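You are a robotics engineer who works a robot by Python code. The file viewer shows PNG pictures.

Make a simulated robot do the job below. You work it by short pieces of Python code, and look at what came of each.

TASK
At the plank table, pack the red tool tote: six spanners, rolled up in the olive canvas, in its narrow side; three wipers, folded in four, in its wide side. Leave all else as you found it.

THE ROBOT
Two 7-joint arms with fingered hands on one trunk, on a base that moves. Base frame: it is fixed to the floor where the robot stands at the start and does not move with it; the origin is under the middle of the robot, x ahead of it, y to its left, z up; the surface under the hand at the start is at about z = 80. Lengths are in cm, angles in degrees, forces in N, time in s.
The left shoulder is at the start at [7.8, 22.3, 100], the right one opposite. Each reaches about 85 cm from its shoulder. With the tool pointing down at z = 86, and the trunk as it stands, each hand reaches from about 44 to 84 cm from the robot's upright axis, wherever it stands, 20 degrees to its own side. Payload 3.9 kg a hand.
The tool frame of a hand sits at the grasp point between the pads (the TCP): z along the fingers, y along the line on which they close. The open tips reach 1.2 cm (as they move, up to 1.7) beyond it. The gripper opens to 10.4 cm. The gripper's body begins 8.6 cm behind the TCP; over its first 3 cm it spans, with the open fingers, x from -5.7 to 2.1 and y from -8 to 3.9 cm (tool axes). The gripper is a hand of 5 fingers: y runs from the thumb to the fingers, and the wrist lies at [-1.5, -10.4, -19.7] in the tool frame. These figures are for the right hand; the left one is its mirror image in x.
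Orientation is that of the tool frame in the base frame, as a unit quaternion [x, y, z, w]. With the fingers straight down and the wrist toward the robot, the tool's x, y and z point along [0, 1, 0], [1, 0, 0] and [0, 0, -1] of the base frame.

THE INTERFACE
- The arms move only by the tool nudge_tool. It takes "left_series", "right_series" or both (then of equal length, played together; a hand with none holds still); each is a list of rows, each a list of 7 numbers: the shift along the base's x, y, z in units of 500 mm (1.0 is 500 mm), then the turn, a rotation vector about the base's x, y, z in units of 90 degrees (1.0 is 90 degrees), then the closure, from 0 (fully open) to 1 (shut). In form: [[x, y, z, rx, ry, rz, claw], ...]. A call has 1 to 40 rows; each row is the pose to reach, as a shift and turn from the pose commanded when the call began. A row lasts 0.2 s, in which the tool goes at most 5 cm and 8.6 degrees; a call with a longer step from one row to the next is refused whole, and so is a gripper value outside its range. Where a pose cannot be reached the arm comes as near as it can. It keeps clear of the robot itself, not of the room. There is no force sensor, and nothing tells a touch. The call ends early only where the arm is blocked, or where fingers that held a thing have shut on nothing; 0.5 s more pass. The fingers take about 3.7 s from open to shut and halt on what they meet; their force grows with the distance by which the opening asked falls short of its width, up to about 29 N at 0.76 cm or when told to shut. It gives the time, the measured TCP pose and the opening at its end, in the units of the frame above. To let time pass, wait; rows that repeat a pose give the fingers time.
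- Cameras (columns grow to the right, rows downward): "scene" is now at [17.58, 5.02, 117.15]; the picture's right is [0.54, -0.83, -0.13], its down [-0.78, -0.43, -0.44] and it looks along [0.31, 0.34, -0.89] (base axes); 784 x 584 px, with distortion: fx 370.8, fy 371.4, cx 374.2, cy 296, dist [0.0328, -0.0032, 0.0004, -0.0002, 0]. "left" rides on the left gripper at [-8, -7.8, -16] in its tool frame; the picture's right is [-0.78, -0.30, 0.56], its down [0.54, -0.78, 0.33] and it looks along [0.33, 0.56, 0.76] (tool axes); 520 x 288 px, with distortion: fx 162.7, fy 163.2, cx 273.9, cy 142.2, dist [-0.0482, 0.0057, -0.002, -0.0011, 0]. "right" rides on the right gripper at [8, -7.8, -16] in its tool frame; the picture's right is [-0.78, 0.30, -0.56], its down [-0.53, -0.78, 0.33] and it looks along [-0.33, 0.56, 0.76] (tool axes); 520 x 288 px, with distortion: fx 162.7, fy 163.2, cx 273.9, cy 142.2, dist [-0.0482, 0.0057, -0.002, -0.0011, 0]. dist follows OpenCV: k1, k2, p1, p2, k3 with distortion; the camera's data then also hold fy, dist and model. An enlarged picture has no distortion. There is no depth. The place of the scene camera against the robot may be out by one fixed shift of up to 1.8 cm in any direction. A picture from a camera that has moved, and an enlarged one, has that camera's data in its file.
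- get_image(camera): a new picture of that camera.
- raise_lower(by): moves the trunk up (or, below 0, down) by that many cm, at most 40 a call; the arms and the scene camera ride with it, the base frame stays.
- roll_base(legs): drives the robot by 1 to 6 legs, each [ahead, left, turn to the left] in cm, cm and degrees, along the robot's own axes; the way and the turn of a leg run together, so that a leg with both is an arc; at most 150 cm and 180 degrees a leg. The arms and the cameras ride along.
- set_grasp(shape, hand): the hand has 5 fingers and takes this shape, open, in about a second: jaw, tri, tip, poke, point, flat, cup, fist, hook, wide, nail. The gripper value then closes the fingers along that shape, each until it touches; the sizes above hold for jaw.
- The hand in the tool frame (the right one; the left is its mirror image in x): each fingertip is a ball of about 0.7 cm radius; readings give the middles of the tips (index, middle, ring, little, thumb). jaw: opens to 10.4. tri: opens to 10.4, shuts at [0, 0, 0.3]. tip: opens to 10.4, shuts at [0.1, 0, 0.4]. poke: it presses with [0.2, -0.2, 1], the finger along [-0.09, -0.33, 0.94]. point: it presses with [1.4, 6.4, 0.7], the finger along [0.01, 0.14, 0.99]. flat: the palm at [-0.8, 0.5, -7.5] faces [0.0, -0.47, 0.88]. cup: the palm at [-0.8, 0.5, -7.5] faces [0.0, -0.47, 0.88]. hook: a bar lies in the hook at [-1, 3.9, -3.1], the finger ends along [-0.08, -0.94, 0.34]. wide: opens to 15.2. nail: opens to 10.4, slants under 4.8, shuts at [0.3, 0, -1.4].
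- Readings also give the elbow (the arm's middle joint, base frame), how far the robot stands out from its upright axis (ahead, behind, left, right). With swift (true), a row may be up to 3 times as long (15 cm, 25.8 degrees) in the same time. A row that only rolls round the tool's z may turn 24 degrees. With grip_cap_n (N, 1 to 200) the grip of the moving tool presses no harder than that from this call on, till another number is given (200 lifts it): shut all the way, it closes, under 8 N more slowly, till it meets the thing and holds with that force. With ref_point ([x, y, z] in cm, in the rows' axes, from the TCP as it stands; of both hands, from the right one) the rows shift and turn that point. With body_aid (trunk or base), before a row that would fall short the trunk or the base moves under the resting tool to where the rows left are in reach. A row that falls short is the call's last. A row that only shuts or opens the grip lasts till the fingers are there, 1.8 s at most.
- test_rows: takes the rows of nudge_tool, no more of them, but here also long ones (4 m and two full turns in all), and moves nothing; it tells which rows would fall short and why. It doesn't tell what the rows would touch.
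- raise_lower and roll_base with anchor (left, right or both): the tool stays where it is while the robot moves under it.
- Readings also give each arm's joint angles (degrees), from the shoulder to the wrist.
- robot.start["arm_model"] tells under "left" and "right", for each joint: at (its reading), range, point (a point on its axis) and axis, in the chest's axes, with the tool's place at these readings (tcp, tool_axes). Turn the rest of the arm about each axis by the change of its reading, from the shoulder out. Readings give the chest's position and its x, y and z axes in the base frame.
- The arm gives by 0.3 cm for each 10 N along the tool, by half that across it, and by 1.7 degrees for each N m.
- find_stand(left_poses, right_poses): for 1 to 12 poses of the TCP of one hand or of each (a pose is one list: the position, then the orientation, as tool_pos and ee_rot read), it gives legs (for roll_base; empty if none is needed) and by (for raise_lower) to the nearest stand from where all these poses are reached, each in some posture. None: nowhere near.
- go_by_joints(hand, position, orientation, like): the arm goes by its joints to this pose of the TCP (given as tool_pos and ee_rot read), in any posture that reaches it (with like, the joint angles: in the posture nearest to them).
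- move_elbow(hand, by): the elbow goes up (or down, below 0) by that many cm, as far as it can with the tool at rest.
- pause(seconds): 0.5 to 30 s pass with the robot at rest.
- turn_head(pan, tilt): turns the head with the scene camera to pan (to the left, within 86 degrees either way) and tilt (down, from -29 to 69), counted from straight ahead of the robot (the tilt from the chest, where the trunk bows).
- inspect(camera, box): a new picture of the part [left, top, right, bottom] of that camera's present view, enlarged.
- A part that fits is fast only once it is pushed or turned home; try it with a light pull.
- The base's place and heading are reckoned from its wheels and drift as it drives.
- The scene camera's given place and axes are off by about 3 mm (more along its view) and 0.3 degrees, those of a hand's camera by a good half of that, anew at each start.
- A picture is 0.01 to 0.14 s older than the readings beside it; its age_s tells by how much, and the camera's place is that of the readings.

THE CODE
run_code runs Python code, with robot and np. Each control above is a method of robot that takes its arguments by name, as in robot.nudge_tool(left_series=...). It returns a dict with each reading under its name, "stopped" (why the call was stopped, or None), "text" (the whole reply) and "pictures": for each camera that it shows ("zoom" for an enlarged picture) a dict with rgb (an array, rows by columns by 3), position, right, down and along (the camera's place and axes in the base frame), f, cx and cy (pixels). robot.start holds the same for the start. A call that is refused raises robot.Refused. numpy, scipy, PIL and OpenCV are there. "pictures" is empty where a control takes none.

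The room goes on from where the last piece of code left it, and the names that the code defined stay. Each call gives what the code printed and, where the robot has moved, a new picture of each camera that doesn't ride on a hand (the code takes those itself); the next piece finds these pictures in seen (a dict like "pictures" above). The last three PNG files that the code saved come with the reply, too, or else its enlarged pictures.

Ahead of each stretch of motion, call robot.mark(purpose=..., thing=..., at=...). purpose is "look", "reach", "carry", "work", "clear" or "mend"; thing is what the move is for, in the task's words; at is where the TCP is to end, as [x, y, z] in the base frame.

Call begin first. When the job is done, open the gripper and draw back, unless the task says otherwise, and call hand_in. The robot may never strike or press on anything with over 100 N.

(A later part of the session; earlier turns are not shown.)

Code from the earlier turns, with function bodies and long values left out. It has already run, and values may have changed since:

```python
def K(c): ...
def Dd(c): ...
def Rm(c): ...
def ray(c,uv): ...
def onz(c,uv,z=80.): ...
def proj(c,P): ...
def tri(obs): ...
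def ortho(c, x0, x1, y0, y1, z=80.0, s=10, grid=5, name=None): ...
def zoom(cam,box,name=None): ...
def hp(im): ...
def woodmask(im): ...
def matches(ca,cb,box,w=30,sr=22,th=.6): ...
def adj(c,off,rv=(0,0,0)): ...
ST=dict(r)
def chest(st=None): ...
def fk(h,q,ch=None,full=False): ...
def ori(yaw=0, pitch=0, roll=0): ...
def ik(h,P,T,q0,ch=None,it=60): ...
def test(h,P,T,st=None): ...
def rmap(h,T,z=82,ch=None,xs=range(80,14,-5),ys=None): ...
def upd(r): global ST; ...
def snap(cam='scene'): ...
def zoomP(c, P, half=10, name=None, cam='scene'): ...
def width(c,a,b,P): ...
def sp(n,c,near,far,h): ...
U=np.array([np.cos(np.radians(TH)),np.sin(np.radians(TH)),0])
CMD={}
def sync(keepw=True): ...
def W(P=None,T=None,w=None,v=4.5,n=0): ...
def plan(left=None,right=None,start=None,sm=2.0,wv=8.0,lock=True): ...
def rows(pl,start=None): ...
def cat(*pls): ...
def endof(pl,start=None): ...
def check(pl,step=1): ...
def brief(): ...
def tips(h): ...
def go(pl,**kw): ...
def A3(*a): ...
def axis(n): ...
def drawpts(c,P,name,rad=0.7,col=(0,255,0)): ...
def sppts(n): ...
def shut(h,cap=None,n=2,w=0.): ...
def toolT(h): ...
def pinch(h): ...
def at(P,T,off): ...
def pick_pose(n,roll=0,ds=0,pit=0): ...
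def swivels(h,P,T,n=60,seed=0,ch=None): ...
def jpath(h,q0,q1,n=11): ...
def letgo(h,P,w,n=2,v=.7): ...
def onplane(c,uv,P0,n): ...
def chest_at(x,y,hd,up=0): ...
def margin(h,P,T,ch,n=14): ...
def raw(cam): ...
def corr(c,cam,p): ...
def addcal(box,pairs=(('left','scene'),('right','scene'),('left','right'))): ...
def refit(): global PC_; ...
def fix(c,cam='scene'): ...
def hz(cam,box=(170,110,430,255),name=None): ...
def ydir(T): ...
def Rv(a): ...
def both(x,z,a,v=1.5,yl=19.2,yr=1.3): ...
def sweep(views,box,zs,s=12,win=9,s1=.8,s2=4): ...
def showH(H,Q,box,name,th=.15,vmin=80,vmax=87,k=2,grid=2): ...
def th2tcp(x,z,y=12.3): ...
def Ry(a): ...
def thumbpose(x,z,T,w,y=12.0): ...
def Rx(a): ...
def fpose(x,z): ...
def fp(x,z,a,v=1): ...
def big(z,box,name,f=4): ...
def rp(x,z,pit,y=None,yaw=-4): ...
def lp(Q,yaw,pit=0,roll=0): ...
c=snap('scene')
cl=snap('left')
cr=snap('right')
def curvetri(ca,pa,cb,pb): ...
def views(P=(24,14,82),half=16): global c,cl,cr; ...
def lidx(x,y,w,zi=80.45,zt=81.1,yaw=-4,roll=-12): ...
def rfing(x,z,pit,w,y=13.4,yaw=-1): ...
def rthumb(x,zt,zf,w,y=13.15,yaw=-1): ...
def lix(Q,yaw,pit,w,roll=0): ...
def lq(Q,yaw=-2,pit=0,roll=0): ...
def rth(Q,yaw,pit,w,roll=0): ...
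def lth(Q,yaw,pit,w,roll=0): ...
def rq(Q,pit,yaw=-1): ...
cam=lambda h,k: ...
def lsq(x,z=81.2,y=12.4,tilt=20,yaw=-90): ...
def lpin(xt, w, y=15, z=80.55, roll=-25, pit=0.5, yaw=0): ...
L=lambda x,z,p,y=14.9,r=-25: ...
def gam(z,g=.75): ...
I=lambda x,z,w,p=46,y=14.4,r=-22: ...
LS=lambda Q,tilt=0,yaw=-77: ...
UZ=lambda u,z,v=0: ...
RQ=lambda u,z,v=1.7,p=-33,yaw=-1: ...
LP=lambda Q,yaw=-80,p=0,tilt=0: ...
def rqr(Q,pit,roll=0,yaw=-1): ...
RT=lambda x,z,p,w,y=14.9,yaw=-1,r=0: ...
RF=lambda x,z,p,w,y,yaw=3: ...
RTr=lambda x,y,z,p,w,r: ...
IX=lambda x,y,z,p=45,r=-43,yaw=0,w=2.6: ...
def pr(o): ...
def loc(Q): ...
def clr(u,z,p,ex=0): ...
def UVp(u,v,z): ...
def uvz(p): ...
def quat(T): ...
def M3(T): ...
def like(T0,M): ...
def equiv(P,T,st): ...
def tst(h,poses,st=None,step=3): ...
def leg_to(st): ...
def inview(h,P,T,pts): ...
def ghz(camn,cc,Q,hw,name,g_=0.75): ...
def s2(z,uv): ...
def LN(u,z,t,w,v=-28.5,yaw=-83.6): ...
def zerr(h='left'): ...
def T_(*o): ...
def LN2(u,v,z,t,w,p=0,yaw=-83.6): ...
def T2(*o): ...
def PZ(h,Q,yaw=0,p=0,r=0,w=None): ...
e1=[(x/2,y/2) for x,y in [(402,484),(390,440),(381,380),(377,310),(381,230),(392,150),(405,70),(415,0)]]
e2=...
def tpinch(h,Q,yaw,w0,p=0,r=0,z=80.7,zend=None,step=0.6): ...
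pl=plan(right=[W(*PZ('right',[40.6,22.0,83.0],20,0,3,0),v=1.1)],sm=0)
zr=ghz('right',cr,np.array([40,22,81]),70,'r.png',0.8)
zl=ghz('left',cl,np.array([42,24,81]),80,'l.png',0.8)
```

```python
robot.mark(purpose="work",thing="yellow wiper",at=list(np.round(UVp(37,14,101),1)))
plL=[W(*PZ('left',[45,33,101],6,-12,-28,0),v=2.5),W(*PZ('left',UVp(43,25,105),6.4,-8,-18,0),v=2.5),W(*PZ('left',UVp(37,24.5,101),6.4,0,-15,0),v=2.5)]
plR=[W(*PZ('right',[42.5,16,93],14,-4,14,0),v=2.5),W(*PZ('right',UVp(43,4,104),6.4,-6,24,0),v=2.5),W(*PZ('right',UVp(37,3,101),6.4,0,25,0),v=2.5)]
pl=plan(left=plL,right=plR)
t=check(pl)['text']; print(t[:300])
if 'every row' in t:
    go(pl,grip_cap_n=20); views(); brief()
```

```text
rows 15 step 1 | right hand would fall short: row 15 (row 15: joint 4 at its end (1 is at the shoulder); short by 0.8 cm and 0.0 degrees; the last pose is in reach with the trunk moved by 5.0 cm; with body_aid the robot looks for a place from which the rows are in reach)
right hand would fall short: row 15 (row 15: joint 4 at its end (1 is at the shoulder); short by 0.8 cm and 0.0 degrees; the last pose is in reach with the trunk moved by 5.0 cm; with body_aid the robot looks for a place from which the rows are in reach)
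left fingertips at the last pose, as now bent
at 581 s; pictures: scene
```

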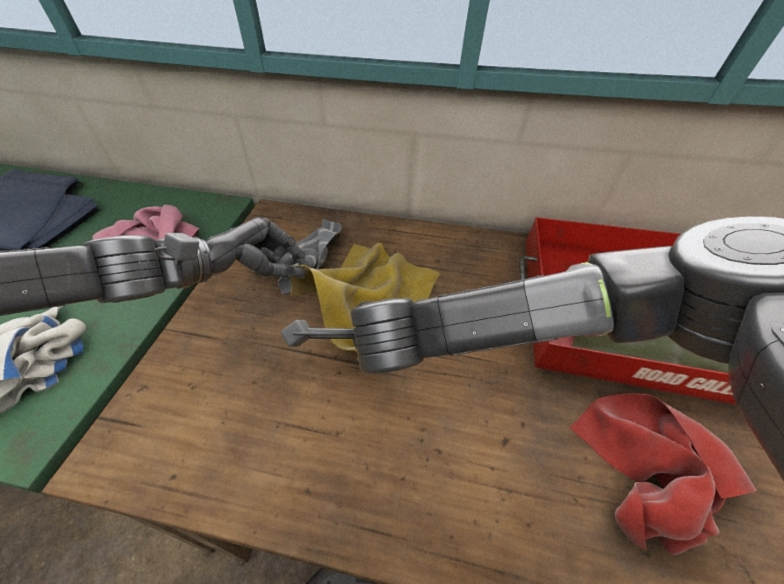

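```python
plL[-1]=W(*PZ('left',UVp(38,24.5,101),6.4,8,-15,0),v=2.5)
plR[-1]=W(*PZ('right',UVp(38,3,101),6.4,8,22,0),v=2.5)
pl=plan(left=plL,right=plR)
t=check(pl)['text']; print(t[:300])
if 'every row' in t:
    go(pl,grip_cap_n=20); views(); brief()
```

```text
rows 15 step 1 | every row is in reach
every row is in reach
left fingertips at the last pose, as now bent (base frame): [[35.8, 28.6, 101.0], [35.4, 31.1, 106.7], [35.0, 32.8, 107.1], [34.7, 34.1, 107.2], [34.4, 28.5, 101.3]]
right fingertips at the last pose, as now bent (base frame): [[38.1, 7.3, 101.0], [38.2, 4.1, 106.3], [38.3, 2.4
t 584.7 rows 15 wall 12
left [35.03, 28.64, 101.36] ypr [  6.51   7.89 -14.89] w 0.36 q [128.3, 50.2, -123.0, 126.5, 81.8, -49.8, 76.4] elb [7.1, 56.2, 129.2] err [-0.04 -0.04  0.03]
right [37.5, 6.95, 101.27] ypr [ 6.3   7.8  21.79] w 0.7 q [100.0, 51.0, -90.2, 137.4, -115.0, 75.8, -72.0] elb [34.6, -32.6, 119.9] err [ 0.01 -0.14 -0.05]
at 585 s; pictures: scene, h.png
```

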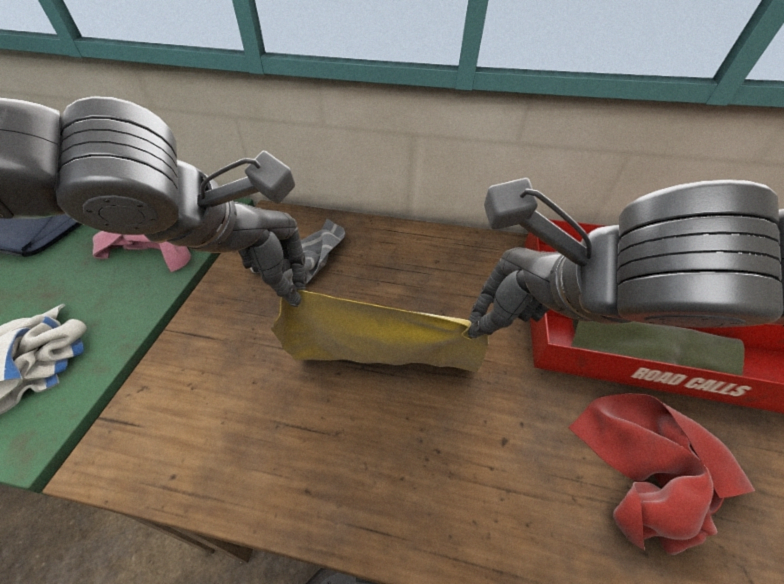

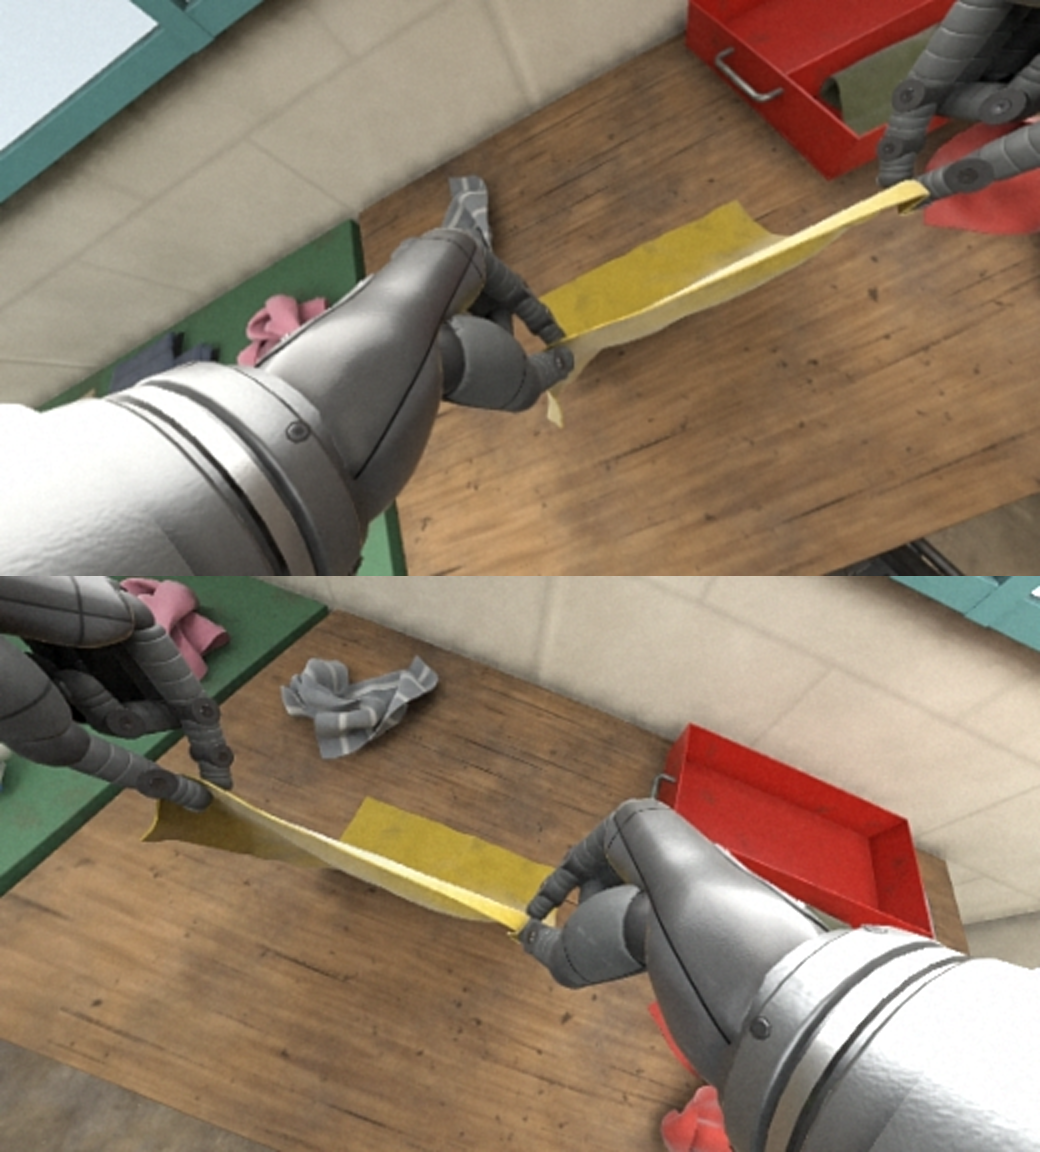

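```python
print('far left',uvz(onz(cr,(183.5,110.5),80.2)),'far right',uvz(onz(cl,(369,100.5),80.2)))
print('edge pts',[uvz(onz(cr,q,80.2)).tolist() for q in [(230,127),(270,143),(170,132)]],[uvz(onz(cl,q,80.2)).tolist() for q in [(272,148),(320,123),(385,117)]])
def T3(*o):
    p,e=tri(list(o)); return uvz(p).tolist(),np.round(e,2).tolist()
print('Y1',T3((cr,(71,131)),(cl,(279,213))))
print('Y2',T3((cr,(254,179)),(cl,(450,105))))
zS=zoomP(c,UVp(40,14,95),20,'z.png')
```

```text
far left [50.93 28.74 80.2 ] far right [51.01 -0.01 80.2 ]
edge pts [[51.53, 15.47, 80.2], [51.54, 3.82, 80.2], [44.02, 28.26, 80.2]] [[50.79, 27.72, 80.2], [51.31, 13.44, 80.2], [45.27, -0.52, 80.2]]
Y1 ([33.87, 26.37, 100.06], [0.03, 0.03])
Y2 ([36.8, 4.15, 100.52], [0.06, 0.06])
at 585 s; pictures: z.png
```

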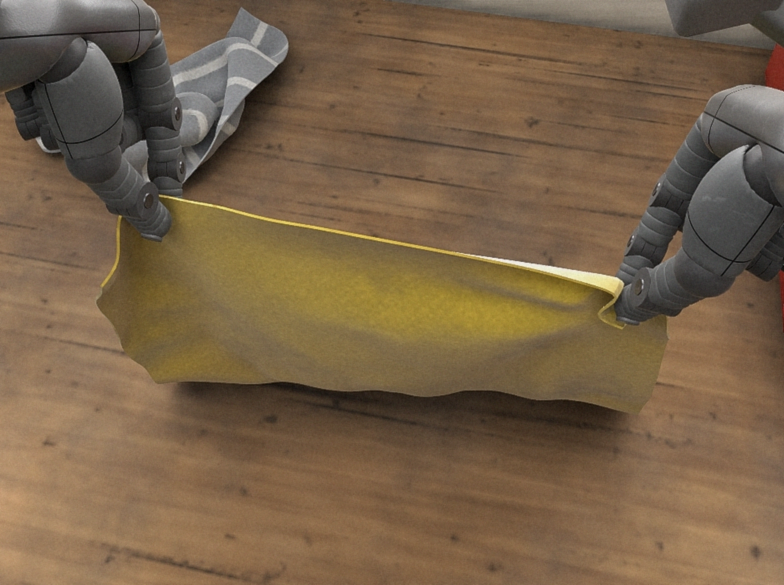

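```python
robot.mark(purpose="work",thing="yellow wiper",at=list(np.round(UVp(50,14,83),1)))
def foldpath(uL,uR,vL,vR,u0,pts=((0.08,96.3,12),(0.45,91.5,24),(0.8,86.8,37),(1,83.0,45)),rL=-15,rR=18,v=2.0):
    L=[W(*PZ('left',UVp(u0+(uL-u0)*f,vL,z),6.4,p,rL,0),v=v) for f,z,p in pts]
    R=[W(*PZ('right',UVp(u0+(uR-u0)*f,vR,z),6.4,p,rR,0),v=v) for f,z,p in pts]
    return plan(left=L,right=R,wv=5)
pl=foldpath(50.3,48.6,24.4,3.0,38)
t=check(pl)['text']; print(t[:500])
if 'every row' in t:
    go(pl,grip_cap_n=20); views(); brief()
    zS=zoomP(c,UVp(44,14,82),20,'z.png')
```

```text
rows 14 step 1 | every row is in reach
every row is in reach
left fingertips at the last pose, as now bent (base frame): [[47.8, 29.8, 82.6], [50.9, 32.7, 87.2], [50.8, 34.5, 87.6], [50.6, 35.7, 87.8], [46.9, 29.7, 83.6]]
right fingertips at the last pose, as now bent (base frame): [[48.5, 8.5, 82.5], [51.9, 6.0, 87.1], [52.2, 4.3, 87.3], [52.3, 3.0, 87.5], [47.6, 8.3, 83.6]]
t 589.5 rows 14 wall 12
left [47.57, 30.04, 83.21] ypr [  6.43  45.   -14.97] w 0.34 q [89.7, 15.1, -115.7, 48.5, 120.6, -71.1, 27.0] elb [24.5, 43.0, 114.5] err [ 0.08  0.07 -0.03]
right [48.2, 8.29, 83.17] ypr [ 6.85 44.75 18.23] w 0.7 q [80.5, 33.1, -94.8, 77.6, -83.2, 69.2, -118.1] elb [38.3, -23.39, 110.8] err [-0.01 -0.03 -0.07]
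at 589 s; pictures: scene, h.png, z.png
```

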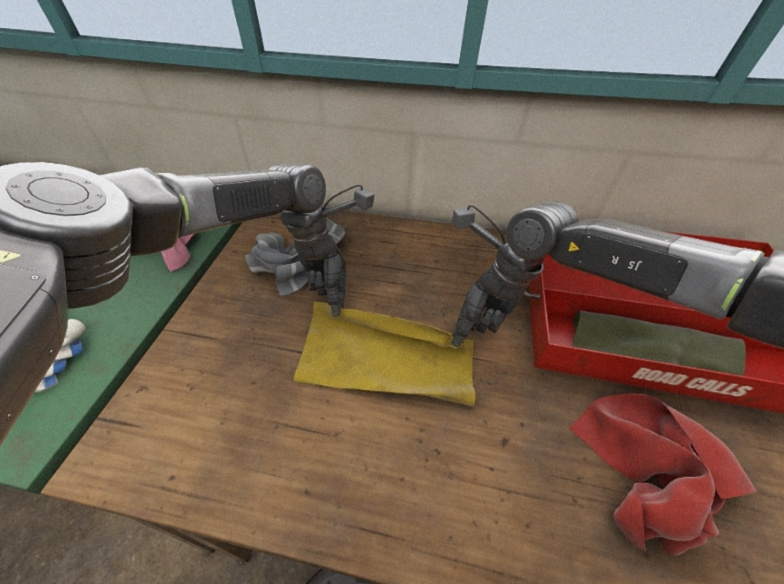

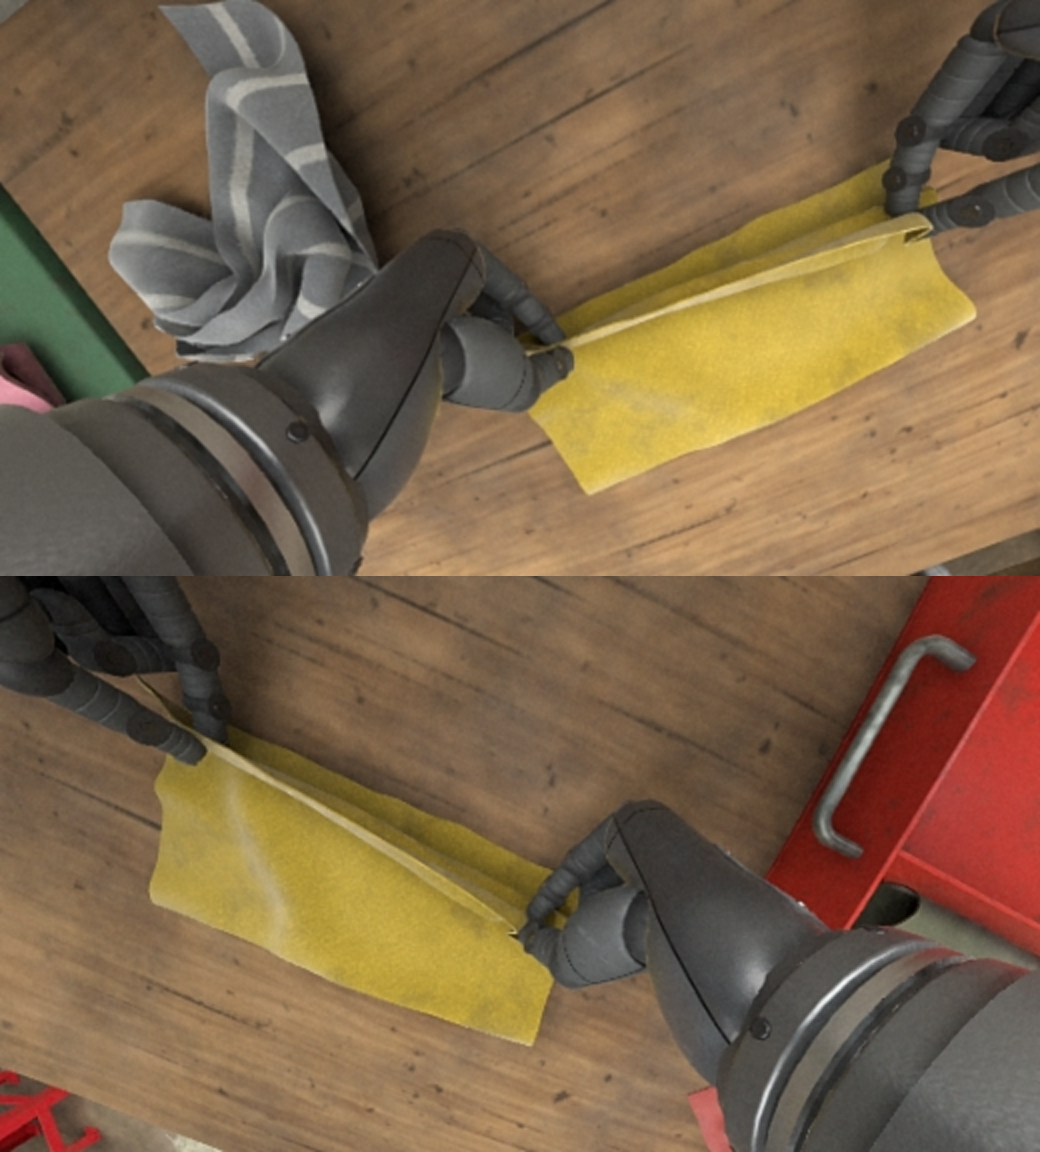

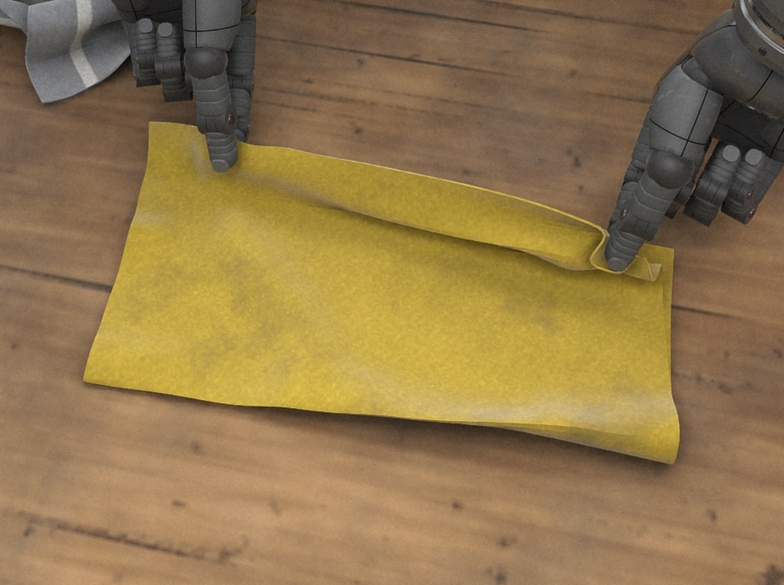

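```python
print('bottom far edge',[uvz(onz(cr,q,80.2)).tolist() for q in [(114,75),(200,112),(272,145)]],[uvz(onz(cl,q,80.2)).tolist() for q in [(283,156),(375,110),(445,80)]],uvz(onz(zS,(674,248),80.2)))
print('fold L',T3((zS,(83,381)),(cl,(294.5,246)),(cr,(76,163))))
print('fold R',T3((zS,(676,463)),(cl,(488,158)),(cr,(267,235))))
print('top corner L',T3((zS,(150,122)),(cr,(67,50))))
print('top corner R?',T3((zS,(592,262)),(cl,(452,120))))
print('top edge mid',T3((zS,(430,178)),(cr,(185,130))))
print('side L',uvz(onz(zS,(135,215),81)),uvz(onz(zS,(110,290),81)),'side R',uvz(onz(zS,(668,340),81)),uvz(onz(zS,(662,270),81.5)))
```

```text
bottom far edge [[51.08, 26.04, 80.2], [51.34, 14.04, 80.2], [51.29, 3.74, 80.2]] [[51.15, 23.45, 80.2], [51.48, 10.37, 80.2], [51.05, 1.1, 80.2]] [51.38 -0.06 80.2 ]
fold L ([36.82, 28.39, 80.29], [0.09, 0.17, 0.2])
fold R ([38.72, -1.05, 80.99], [0.45, 0.31, 0.15])
top corner L ([51.96, 29.78, 82.52], [0.02, 0.02])
top corner R? ([47.41, 4.36, 83.24], [0.08, 0.08])
top edge mid ([49.82, 13.22, 84.53], [0.09, 0.09])
side L [46.56 28.98 81.  ] [41.68 28.64 81.  ] side R [45.04  0.08 81.  ] [48.87  0.68 81.5 ]
at 589 s; pictures: none, as the robot has not moved
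```

```python
def release(h,w=2.6,fw=2.5,up=1.0,dirv=None):
    P,T,_=CMD[h]; M=M3(T); y=M[:,1]; dirv=U if dirv is None else dirv
    a=P-y*0.35; b=P-y*(w/2-0.45)
    return [W(a,T,1.4,n=1),W(b,T,w,n=2),W(b+dirv*fw+np.array([0,0,up]),T,w,v=1.3),W(b+dirv*(fw+1.5)+np.array([0,0,up+4]),T,w,v=2.2)]
robot.mark(purpose="clear",thing="yellow wiper",at=list(np.round(UVp(53,14,89),1)))
pl=plan(left=release('left'),right=release('right'),sm=0)
t=check(pl)['text']; print(t[:200])
if 'every row' in t:
    go(pl); views(); brief()
    zS=zoomP(c,UVp(44,14,82),20,'z.png')
```

```text
rows 9 step 1 | every row is in reach
every row is in reach
left fingertips at the last pose, as now bent (base frame): [[51.2, 30.2, 88.2], [54.3, 33.1, 92.8], [54.2, 34.9, 93.2], [53.9, 36.1, 93.4], [50.2, 30.2, 89.2]]
right fingertips 
t 591.9 rows 9 wall 6
left [50.95, 30.37, 88.9] ypr [  6.52  45.   -14.76] w 2.33 q [91.4, 8.6, -111.8, 33.3, 121.4, -81.3, 21.5] elb [26.1, 39.5, 115.8] err [0.08 0.02 0.06]
right [51.61, 8.63, 88.81] ypr [ 6.85 44.75 18.23] w 2.53 q [85.8, 30.5, -93.0, 70.4, -78.7, 75.6, -122.2] elb [39.0, -21.8, 113.6] err [ 0.02 -0.07 -0.03]
at 592 s; pictures: scene, h.png, z.png
```

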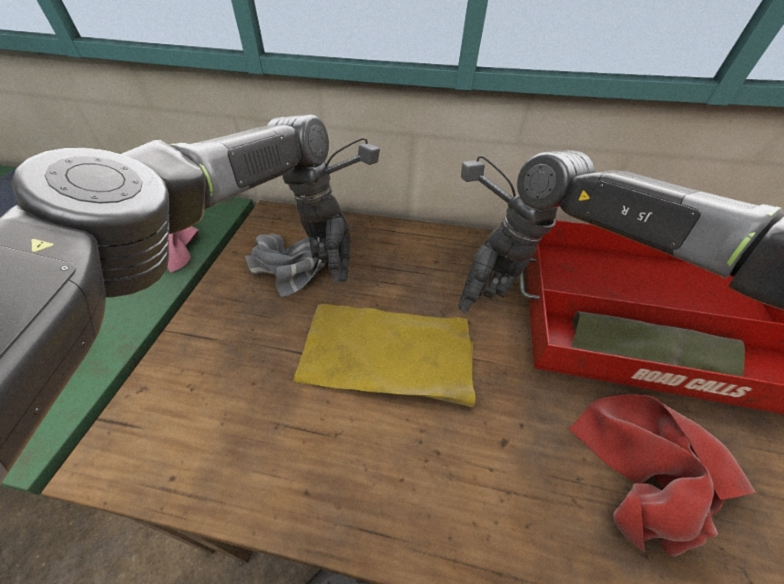

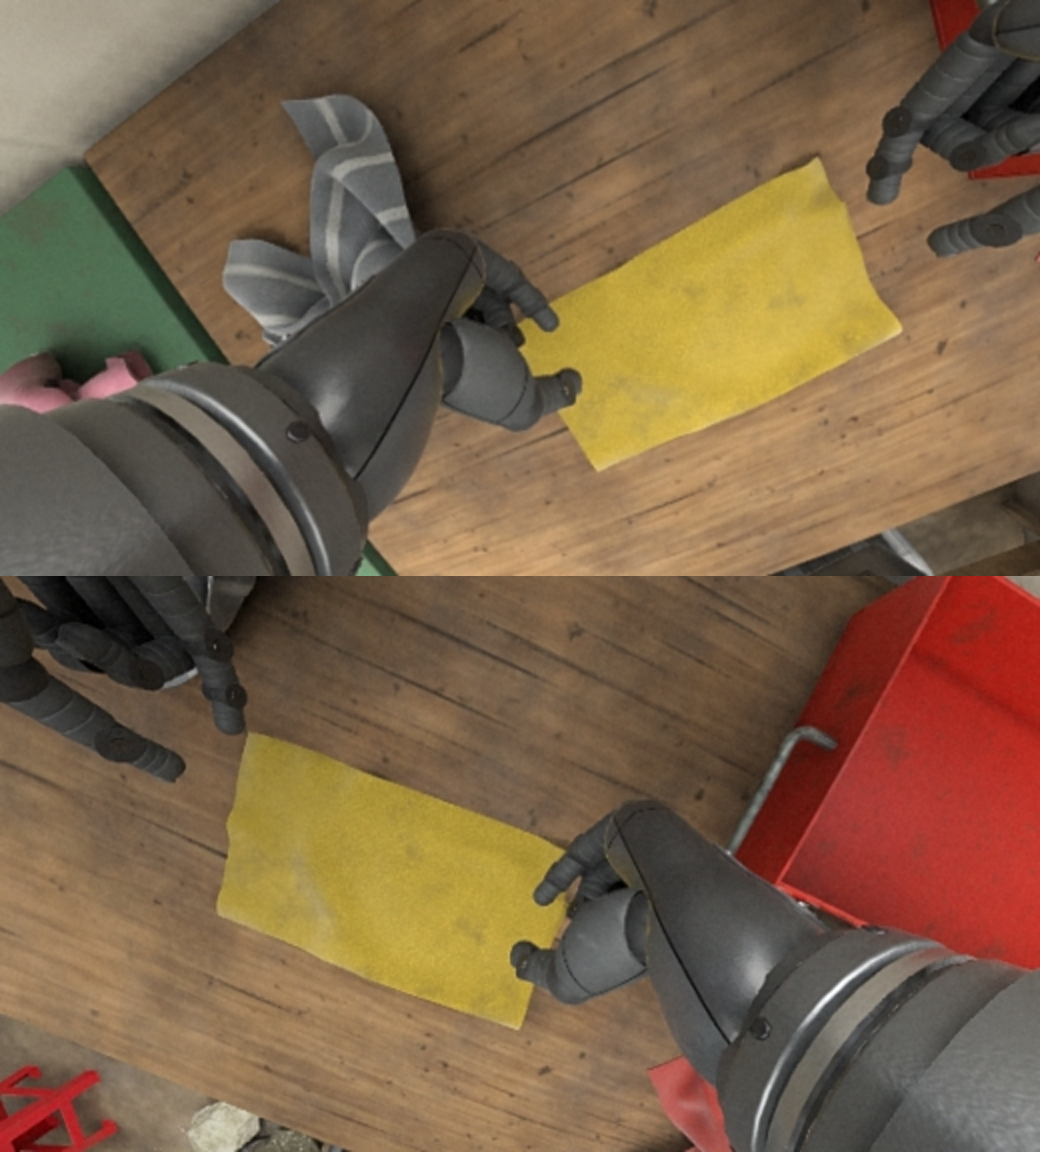

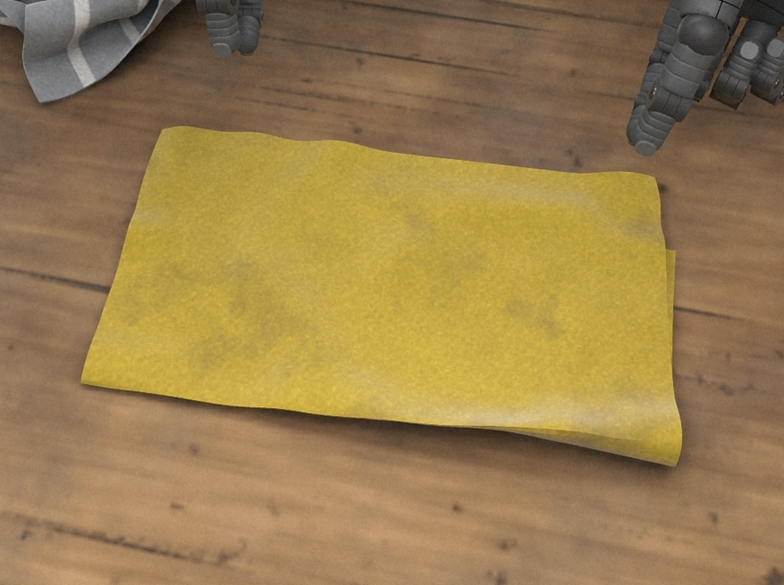

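```python
for nm,q,zz in [('top L',(162,128),80.4),('top mid',(400,152),80.4),('top R',(655,177),80.4),('bot R',(675,251),80.2),('fold L',(81,383),80.6),('fold mid',(380,419),81.2),('fold R',(677,465),81)]: print(nm,uvz(onz(zS,q,zz)))
print(T3((zS,(162,128)),(cr,(124.5,78))),T3((zS,(655,177)),(cl,(409,78))))
```

```text
top L [53.32 29.67 80.4 ]
top mid [54.57 15.72 80.4 ]
top R [55.91  1.34 80.4 ]
bot R [51.21 -0.04 80.2 ]
fold L [36.55 28.21 80.6 ]
fold mid [37.6  13.34 81.2 ]
fold R [38.46 -0.63 81.  ]
([53.51, 29.76, 80.13], [0.02, 0.02]) ([55.64, 1.37, 80.74], [0.02, 0.02])
at 592 s; pictures: none, as the robot has not moved
```

```python
def IXT(h,Q,yaw=6.4,p=20,r=0,w=1.2):
    T=ori(yaw,p,r); return np.array(Q,float)-M3(T)@np.array([0,w/2+0.72,0.35]),T,w
robot.mark(purpose="mend",thing="yellow wiper",at=list(np.round(UVp(39,14,81),1)))
L=[W(*IXT('left',UVp(44,24.5,85),p=25,r=-10),v=2.5),W(*IXT('left',UVp(41.5,24.5,82),p=20,r=-8),v=1.5),W(*IXT('left',UVp(41.2,24.5,81.0),p=20,r=-8),v=0.6)]
R=[W(*IXT('right',UVp(45.5,4.5,85),p=25,r=12),v=2.5),W(*IXT('right',UVp(43.3,4.5,82),p=20,r=10),v=1.5),W(*IXT('right',UVp(43,4.5,81.0),p=20,r=10),v=0.6)]
pl=plan(left=L,right=R,sm=1)
t=check(pl)['text']; print(t[:200])
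if 'every row' in t:
    go(pl); print(zerr('left'),zerr('right'))
    zl_=81.0 if zerr('left')>0.06 else 80.8; zr_=81.0 if zerr('right')>0.06 else 80.8
    pl=plan(left=[W(*IXT('left',UVp(41.0,24.5,zl_),p=20,r=-8),v=0.5),W(*IXT('left',UVp(38.4,24.3,zl_),p=20,r=-8),v=0.7)],right=[W(*IXT('right',UVp(42.8,4.5,zr_),p=20,r=10),v=0.5),W(*IXT('right',UVp(38.6,4.3,zr_),p=20,r=10),v=0.9)],sm=0)
    go(pl); views(); brief()
    zS=zoomP(c,UVp(44,14,82),20,'z.png')
```

```text
rows 10 step 1 | every row is in reach
every row is in reach
left fingertips at the last pose, as now bent (base frame): [[38.8, 29.0, 80.7], [38.2, 30.4, 86.2], [37.9, 32.2, 86.9], [37.8, 33.4, 87.4], [35.1, 28.6, 82.2]]
right fingertips 
t 594.1 rows 10 wall 3
0.012841751931389922 -0.015362391629295757
t 595.8 rows 6 wall 5
left [34.4, 28.41, 81.73] ypr [ 6.34 19.99 -8.04] w 0.97 q [97.6, 40.0, -122.9, 113.4, 64.3, -49.4, 79.4] elb [15.4, 53.9, 118.3] err [0.07 0.06 0.15]
right [36.78, 8.41, 81.67] ypr [ 6.44 20.07 10.22] w 1.14 q [83.4, 37.3, -107.3, 119.7, -127.4, 68.4, -74.0] elb [37.8, -25.7, 112.2] err [0.01 0.02 0.09]
at 596 s; pictures: scene, h.png, z.png
```

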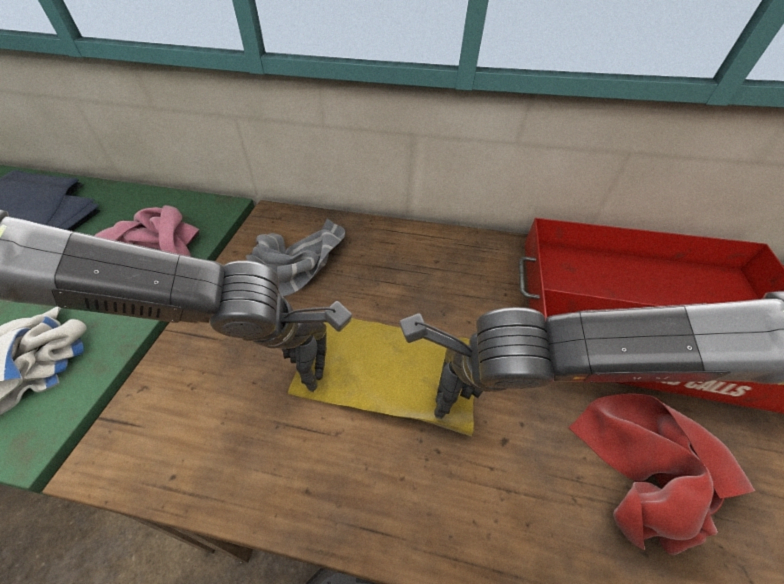

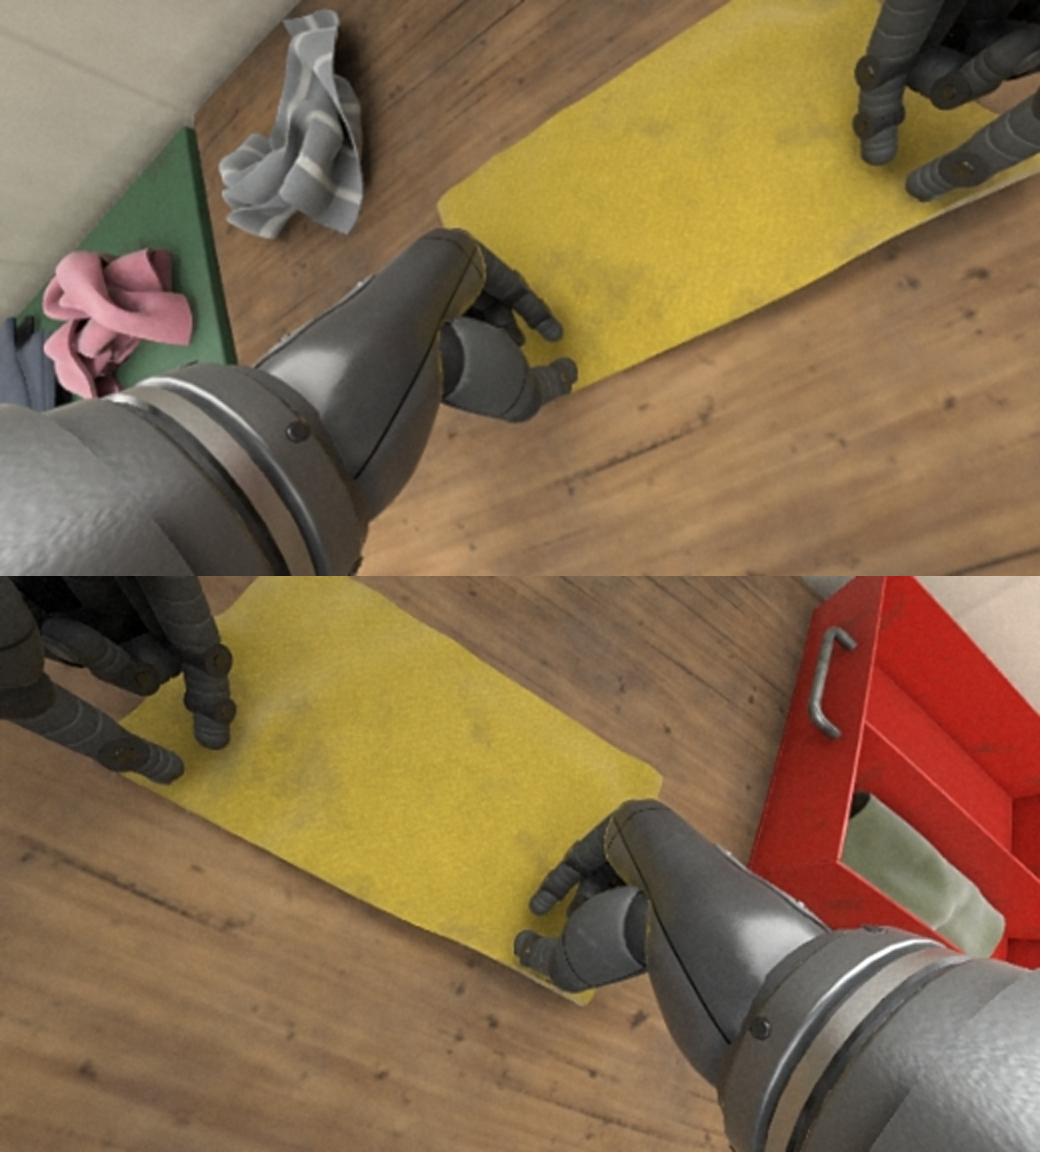

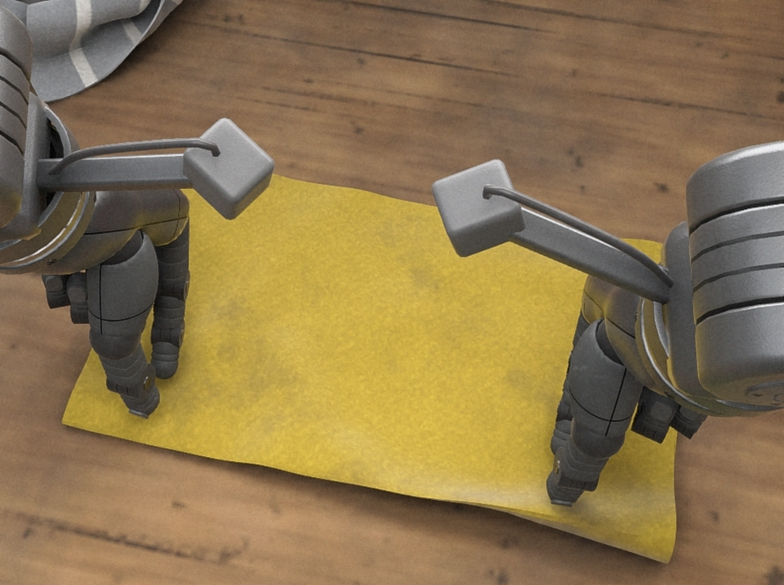

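```python
for nm,q,zz in [('fold L',(62,423),80.4),('fold R',(670,563),81)]: print(nm,uvz(onz(zS,q,zz)))
print('top L',uvz(onz(cl,(219,102),80.1)),'top R',uvz(onz(cr,(331,101),80.3)))
zr=ghz('right',cr,UVp(47,1,80),50,'r.png',0.9)
```

```text
fold L [34.34 28.46 80.4 ]
fold R [33.67 -0.52 81.  ]
top L [51.03 28.58 80.1 ] top R [51.41 -0.27 80.3 ]
at 596 s; pictures: r.png
```

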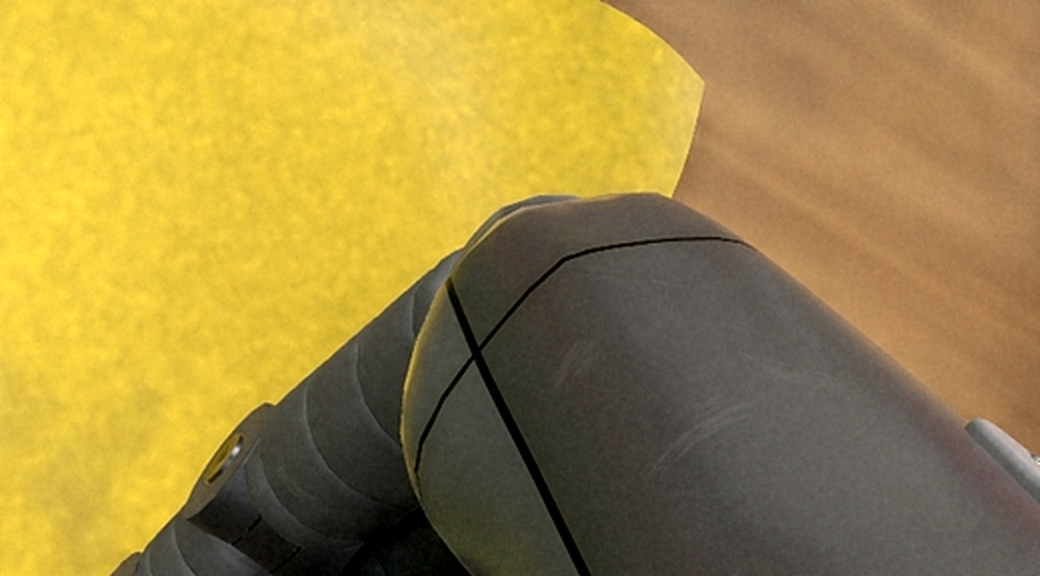

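```python
def EP(h,u,vi,z,w,t=0):
    # pinch closing along V; vi = place of the inner (index) tip
    s=1 if h=='left' else -1
    T=ori(6.4-90*s,0,-t*s)
    return UVp(u,vi+s*(w/2+0.72),z)-M3(T)@np.array([0,0,0.35]),T,w
print(np.round(M3(EP('left',50,22,81,4,10)[1])[:,2],2),np.round(M3(EP('right',50,6,81,4,10)[1])[:,2],2))
robot.mark(purpose="mend",thing="yellow wiper",at=list(np.round(UVp(50,14,81),1)))
L=[W(*IXT('left',UVp(40,25,85),yaw=-15,p=15,r=-8,w=2),v=2.5),W(*EP('left',49.5,21.8,84.5,4),v=2.5),W(*EP('left',49.9,21.8,82,4),v=1.3)]
R=[W(*IXT('right',UVp(40,4,85),yaw=28,p=15,r=10,w=2),v=2.5),W(*EP('right',49.8,6.5,84.5,4),v=2.5),W(*EP('right',50.2,6.5,82,4),v=1.3)]
pl=plan(left=L,right=R,sm=1)
t=check(pl)['text']; print(t[:400])
if 'every row' in t:
    go(pl); views(); brief()
    print([uvz(p) for p in tips('left')[[0,4]]],[uvz(p) for p in tips('right')[[0,4]]])
    zS=zoomP(c,UVp(44,14,82),20,'z.png')
```

```text
[-0.17 -0.02 -0.98] [-0.17 -0.02 -0.98]
rows 15 step 1 | right hand would fall short: row 10, 11, 12, 13, 14, 15 (row 10: joint 7 at its end (1 is at the shoulder); short by 1.1 cm and 7.0 degrees; another posture of the arm reaches the last pose; with body_aid the robot looks for a place from which the rows are in reach)
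right hand would fall short: row 10, 11, 12, 13, 14, 15 (row 10: joint 7 at its end (1 is at the shoulder); short by 1.1 cm and 7.0 degrees; another posture of the arm reaches the last pose; with body_aid the robot looks for a place from which the rows are in reach)
left fingertips at the last pose, as now bent (base frame): [[47.0, 28.6, 81.9], [47.7, 30.3, 87.1], [49.3, 30.9, 88.0], [50.4, 31.1,
at 596 s; pictures: scene
```

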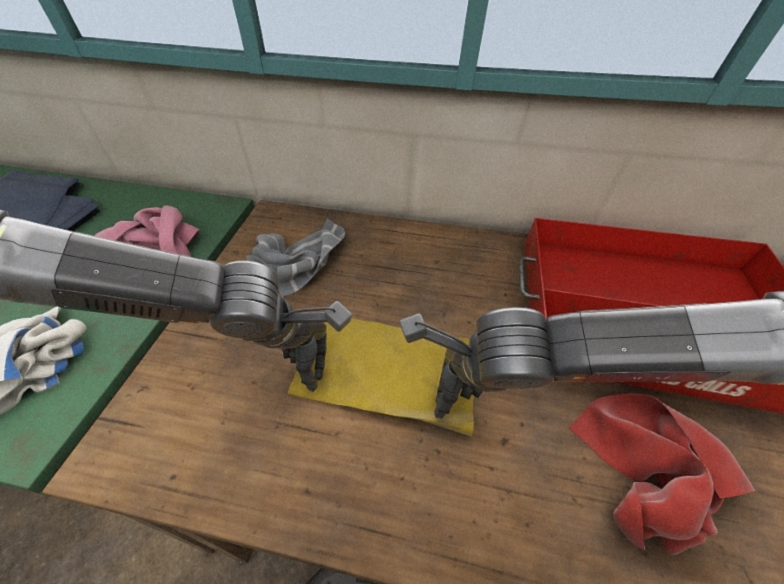

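```python
def EP(h,u,vi,z,w,t=0,s=None):
    # pinch closing along V (yaw -83.6); vi = place of the tip that stays; s=+1: the other tip is to the left
    s=(1 if h=='left' else -1) if s is None else s
    T=ori(-83.6,0,-t)
    return UVp(u,vi+s*(w/2+0.72),z)-M3(T)@np.array([0,0,0.35]),T,w
R=[W(*IXT('right',UVp(40,3,85),yaw=-15,p=15,r=8,w=2),v=2.5),W(*EP('right',49.8,6.5,84.5,4),v=2.5),W(*EP('right',50.2,6.5,82,4),v=1.3)]
pl=plan(left=L,right=R,sm=1)
t=check(pl)['text']; print(t[:400])
if 'every row' in t:
    go(pl); views(); brief()
    print([uvz(p) for p in tips('left')[[0,4]]],[uvz(p) for p in tips('right')[[0,4]]])
    zS=zoomP(c,UVp(44,14,82),20,'z.png')
```

```text
rows 15 step 1 | every row is in reach
every row is in reach
left fingertips at the last pose, as now bent (base frame): [[47.0, 28.6, 81.9], [47.7, 30.3, 87.1], [49.3, 30.9, 88.0], [50.4, 31.1, 88.6], [46.7, 31.3, 82.1]]
right fingertips at the last pose, as now bent (base frame): [[49.7, 8.1, 81.9], [48.5, 9.6, 87.0], [46.9, 9.7, 87.8], [45.8, 9.7, 88.5], [49.3, 10.7, 82.0]]
t 600.2 rows 15 wall 6
left [46.92, 29.95, 82.42] ypr [-83.58   0.01  -0.23] w 4.11 q [81.4, 29.4, -98.3, 65.6, 124.3, -59.9, -76.8] elb [19.5, 49.4, 111.0] err [0.06 0.02 0.07]
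right [49.45, 9.38, 82.33] ypr [-83.35  -0.11  -0.12] w 3.72 q [87.5, 5.3, -111.3, 68.1, -97.7, 103.3, -17.5] elb [38.9, -7.6, 113.4] err [-0.02  0.03 -0.02]
[array([50.03, 21.84, 82.05]), array([49.94, 27.35, 82.15])] [array([50.19,  1.09, 81.94]), array([50.17,  6.58, 82.04])]
at 600 s; pictures: scene, h.png, z.png
```

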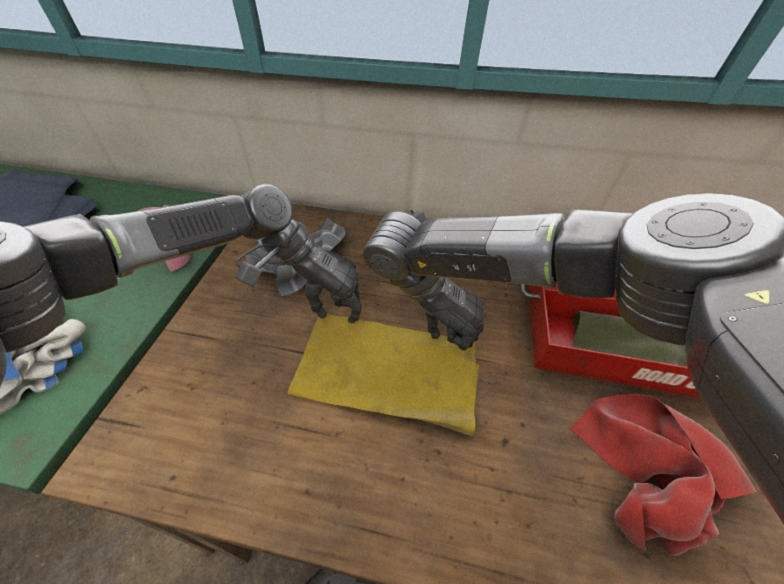

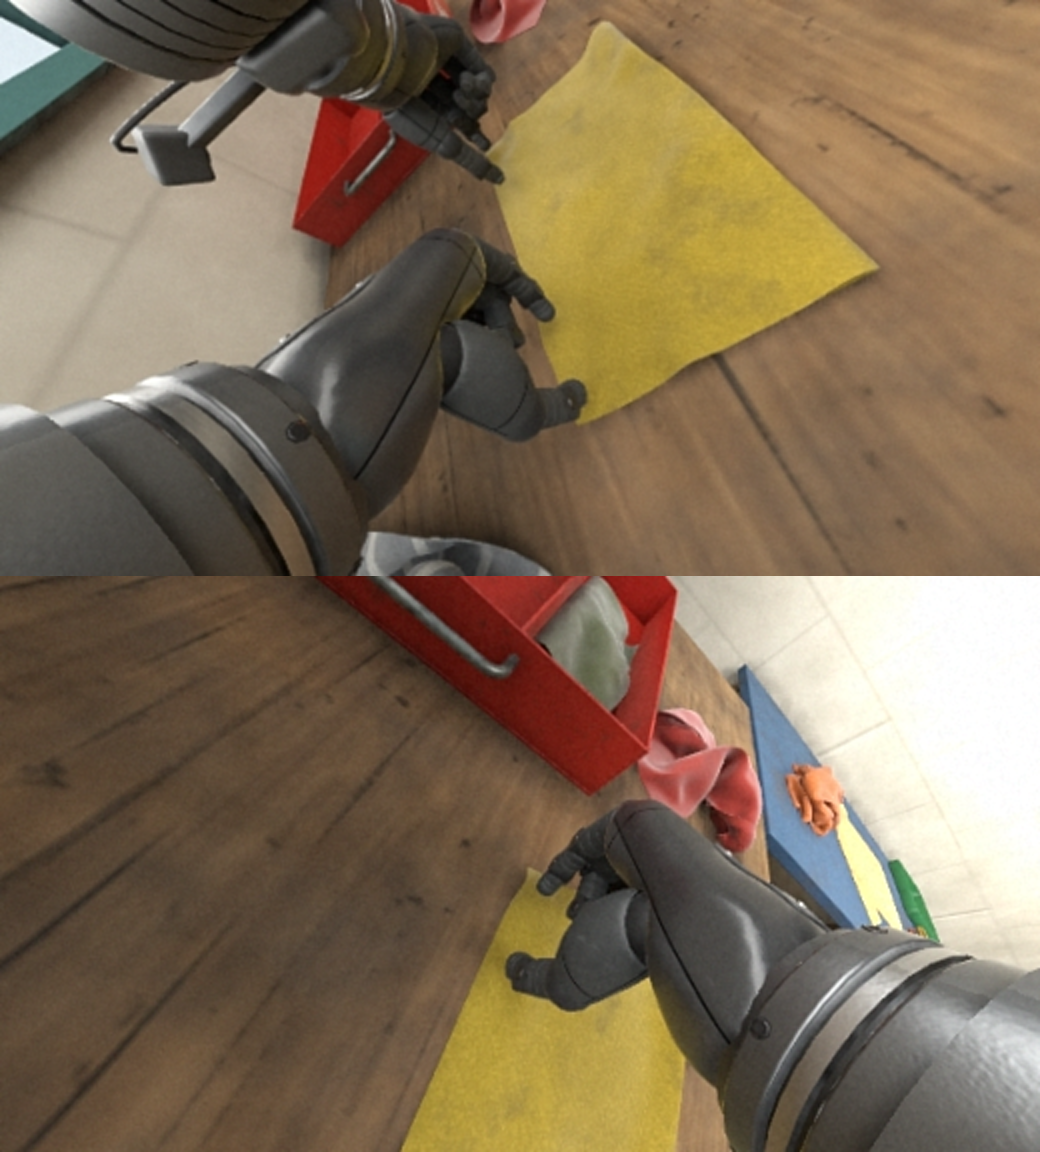

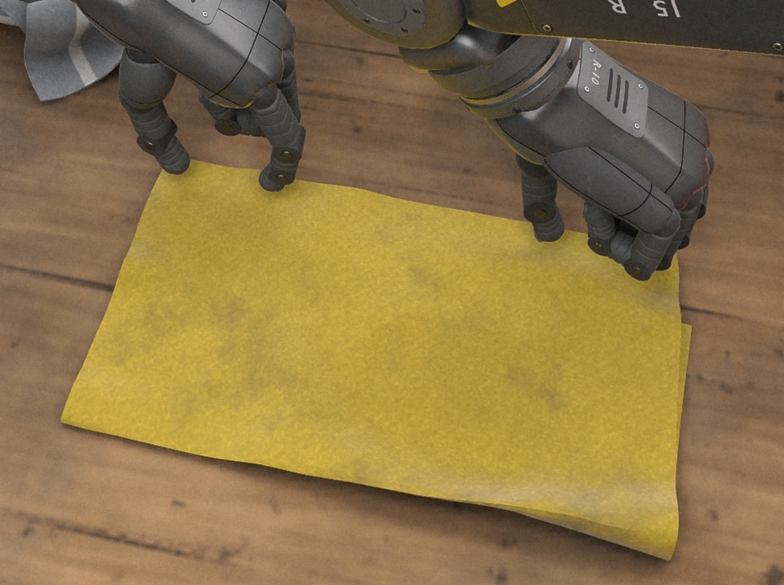

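```python
print('bot R',uvz(onz(zS,(691,325),80.1)))
def epinch(h,u,vi,w0,du,z=80.65,s=None,step=0.58):
    ws=[W(*EP(h,u,vi,z+0.5,w0,s=s),n=1),W(*EP(h,u,vi,z,w0,s=s),n=1)]; n=int(np.ceil(w0/step))
    for k in range(1,n+1): ws.append(W(*EP(h,u+du*k/n,vi,z+0.1*k/n,w0*(1-k/n),s=s),n=1))
    ws.append(W(*EP(h,u+du,vi,z+0.1,0,s=s),n=1)); return ws
pl=plan(left=epinch('left',49.9,21.8,4,-0.7),right=epinch('right',50.15,6.5,4,-1.0),sm=0)
go(pl,grip_cap_n=20); brief()
pl=plan(left=[W(*EP('left',47.5,21.8,85,0),v=1.8),W(*EP('left',41.5,21.8,90.5,0,t=10),v=2)],right=[W(*EP('right',47,6.5,85,0),v=1.8),W(*EP('right',39.5,6.5,90.5,0,t=10),v=2)],sm=1)
t=check(pl)['text']; print(t[:300])
if 'every row' in t and ST['left_grip_width']>0.25 and ST['right_grip_width']>0.25:
    go(pl,grip_cap_n=20)
views(); brief()
zS=zoomP(c,UVp(42,14,82),20,'z.png')
```

```text
bot R [46.71 -1.13 80.1 ]
t 602.7 rows 11 wall 6
left [46.43, 27.89, 81.24] ypr [-83.69   0.12  -0.11] w 0.94 q [80.0, 28.3, -98.4, 67.6, 122.3, -57.3, -74.4] elb [19.8, 48.9, 110.3] err [0.05 0.03 0.14]
right [48.2, 11.15, 81.16] ypr [-83.35  -0.11  -0.12] w 0.97 q [85.8, 2.2, -111.4, 65.8, -97.7, 103.2, -16.2] elb [38.3, -5.91, 112.4] err [ 0.   -0.07  0.06]
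rows 9 step 1 | every row is in reach
every row is in reach
left fingertips at the last pose, as now bent (base frame): [[38.7, 26.1, 90.6], [40.6, 27.5, 96.4], [42.3, 27.8, 96.9], [43.6, 28.1, 97.1], [38.6, 27.5, 90.8]]
right fingertips at the last pose, as now bent (base frame): [[38.9, 9.4, 90.6], [38.7, 10.4, 96.8], [37.3, 10.4, 97.
t 605.5 rows 9 wall 7
left [38.84, 27.07, 90.88] ypr [-83.55  -0.12 -10.12] w 0.89 q [90.8, 37.6, -99.9, 86.8, 126.7, -64.6, -58.2] elb [16.7, 52.9, 115.9] err [0.05 0.06 0.04]
right [38.66, 10.11, 90.77] ypr [-83.55  -0.12 -10.12] w 0.96 q [100.9, 5.6, -112.6, 87.1, -73.6, 106.7, -6.9] elb [38.8, -7.8, 121.1] err [-0.01 -0.04 -0.07]
at 606 s; pictures: scene, h.png, z.png
```

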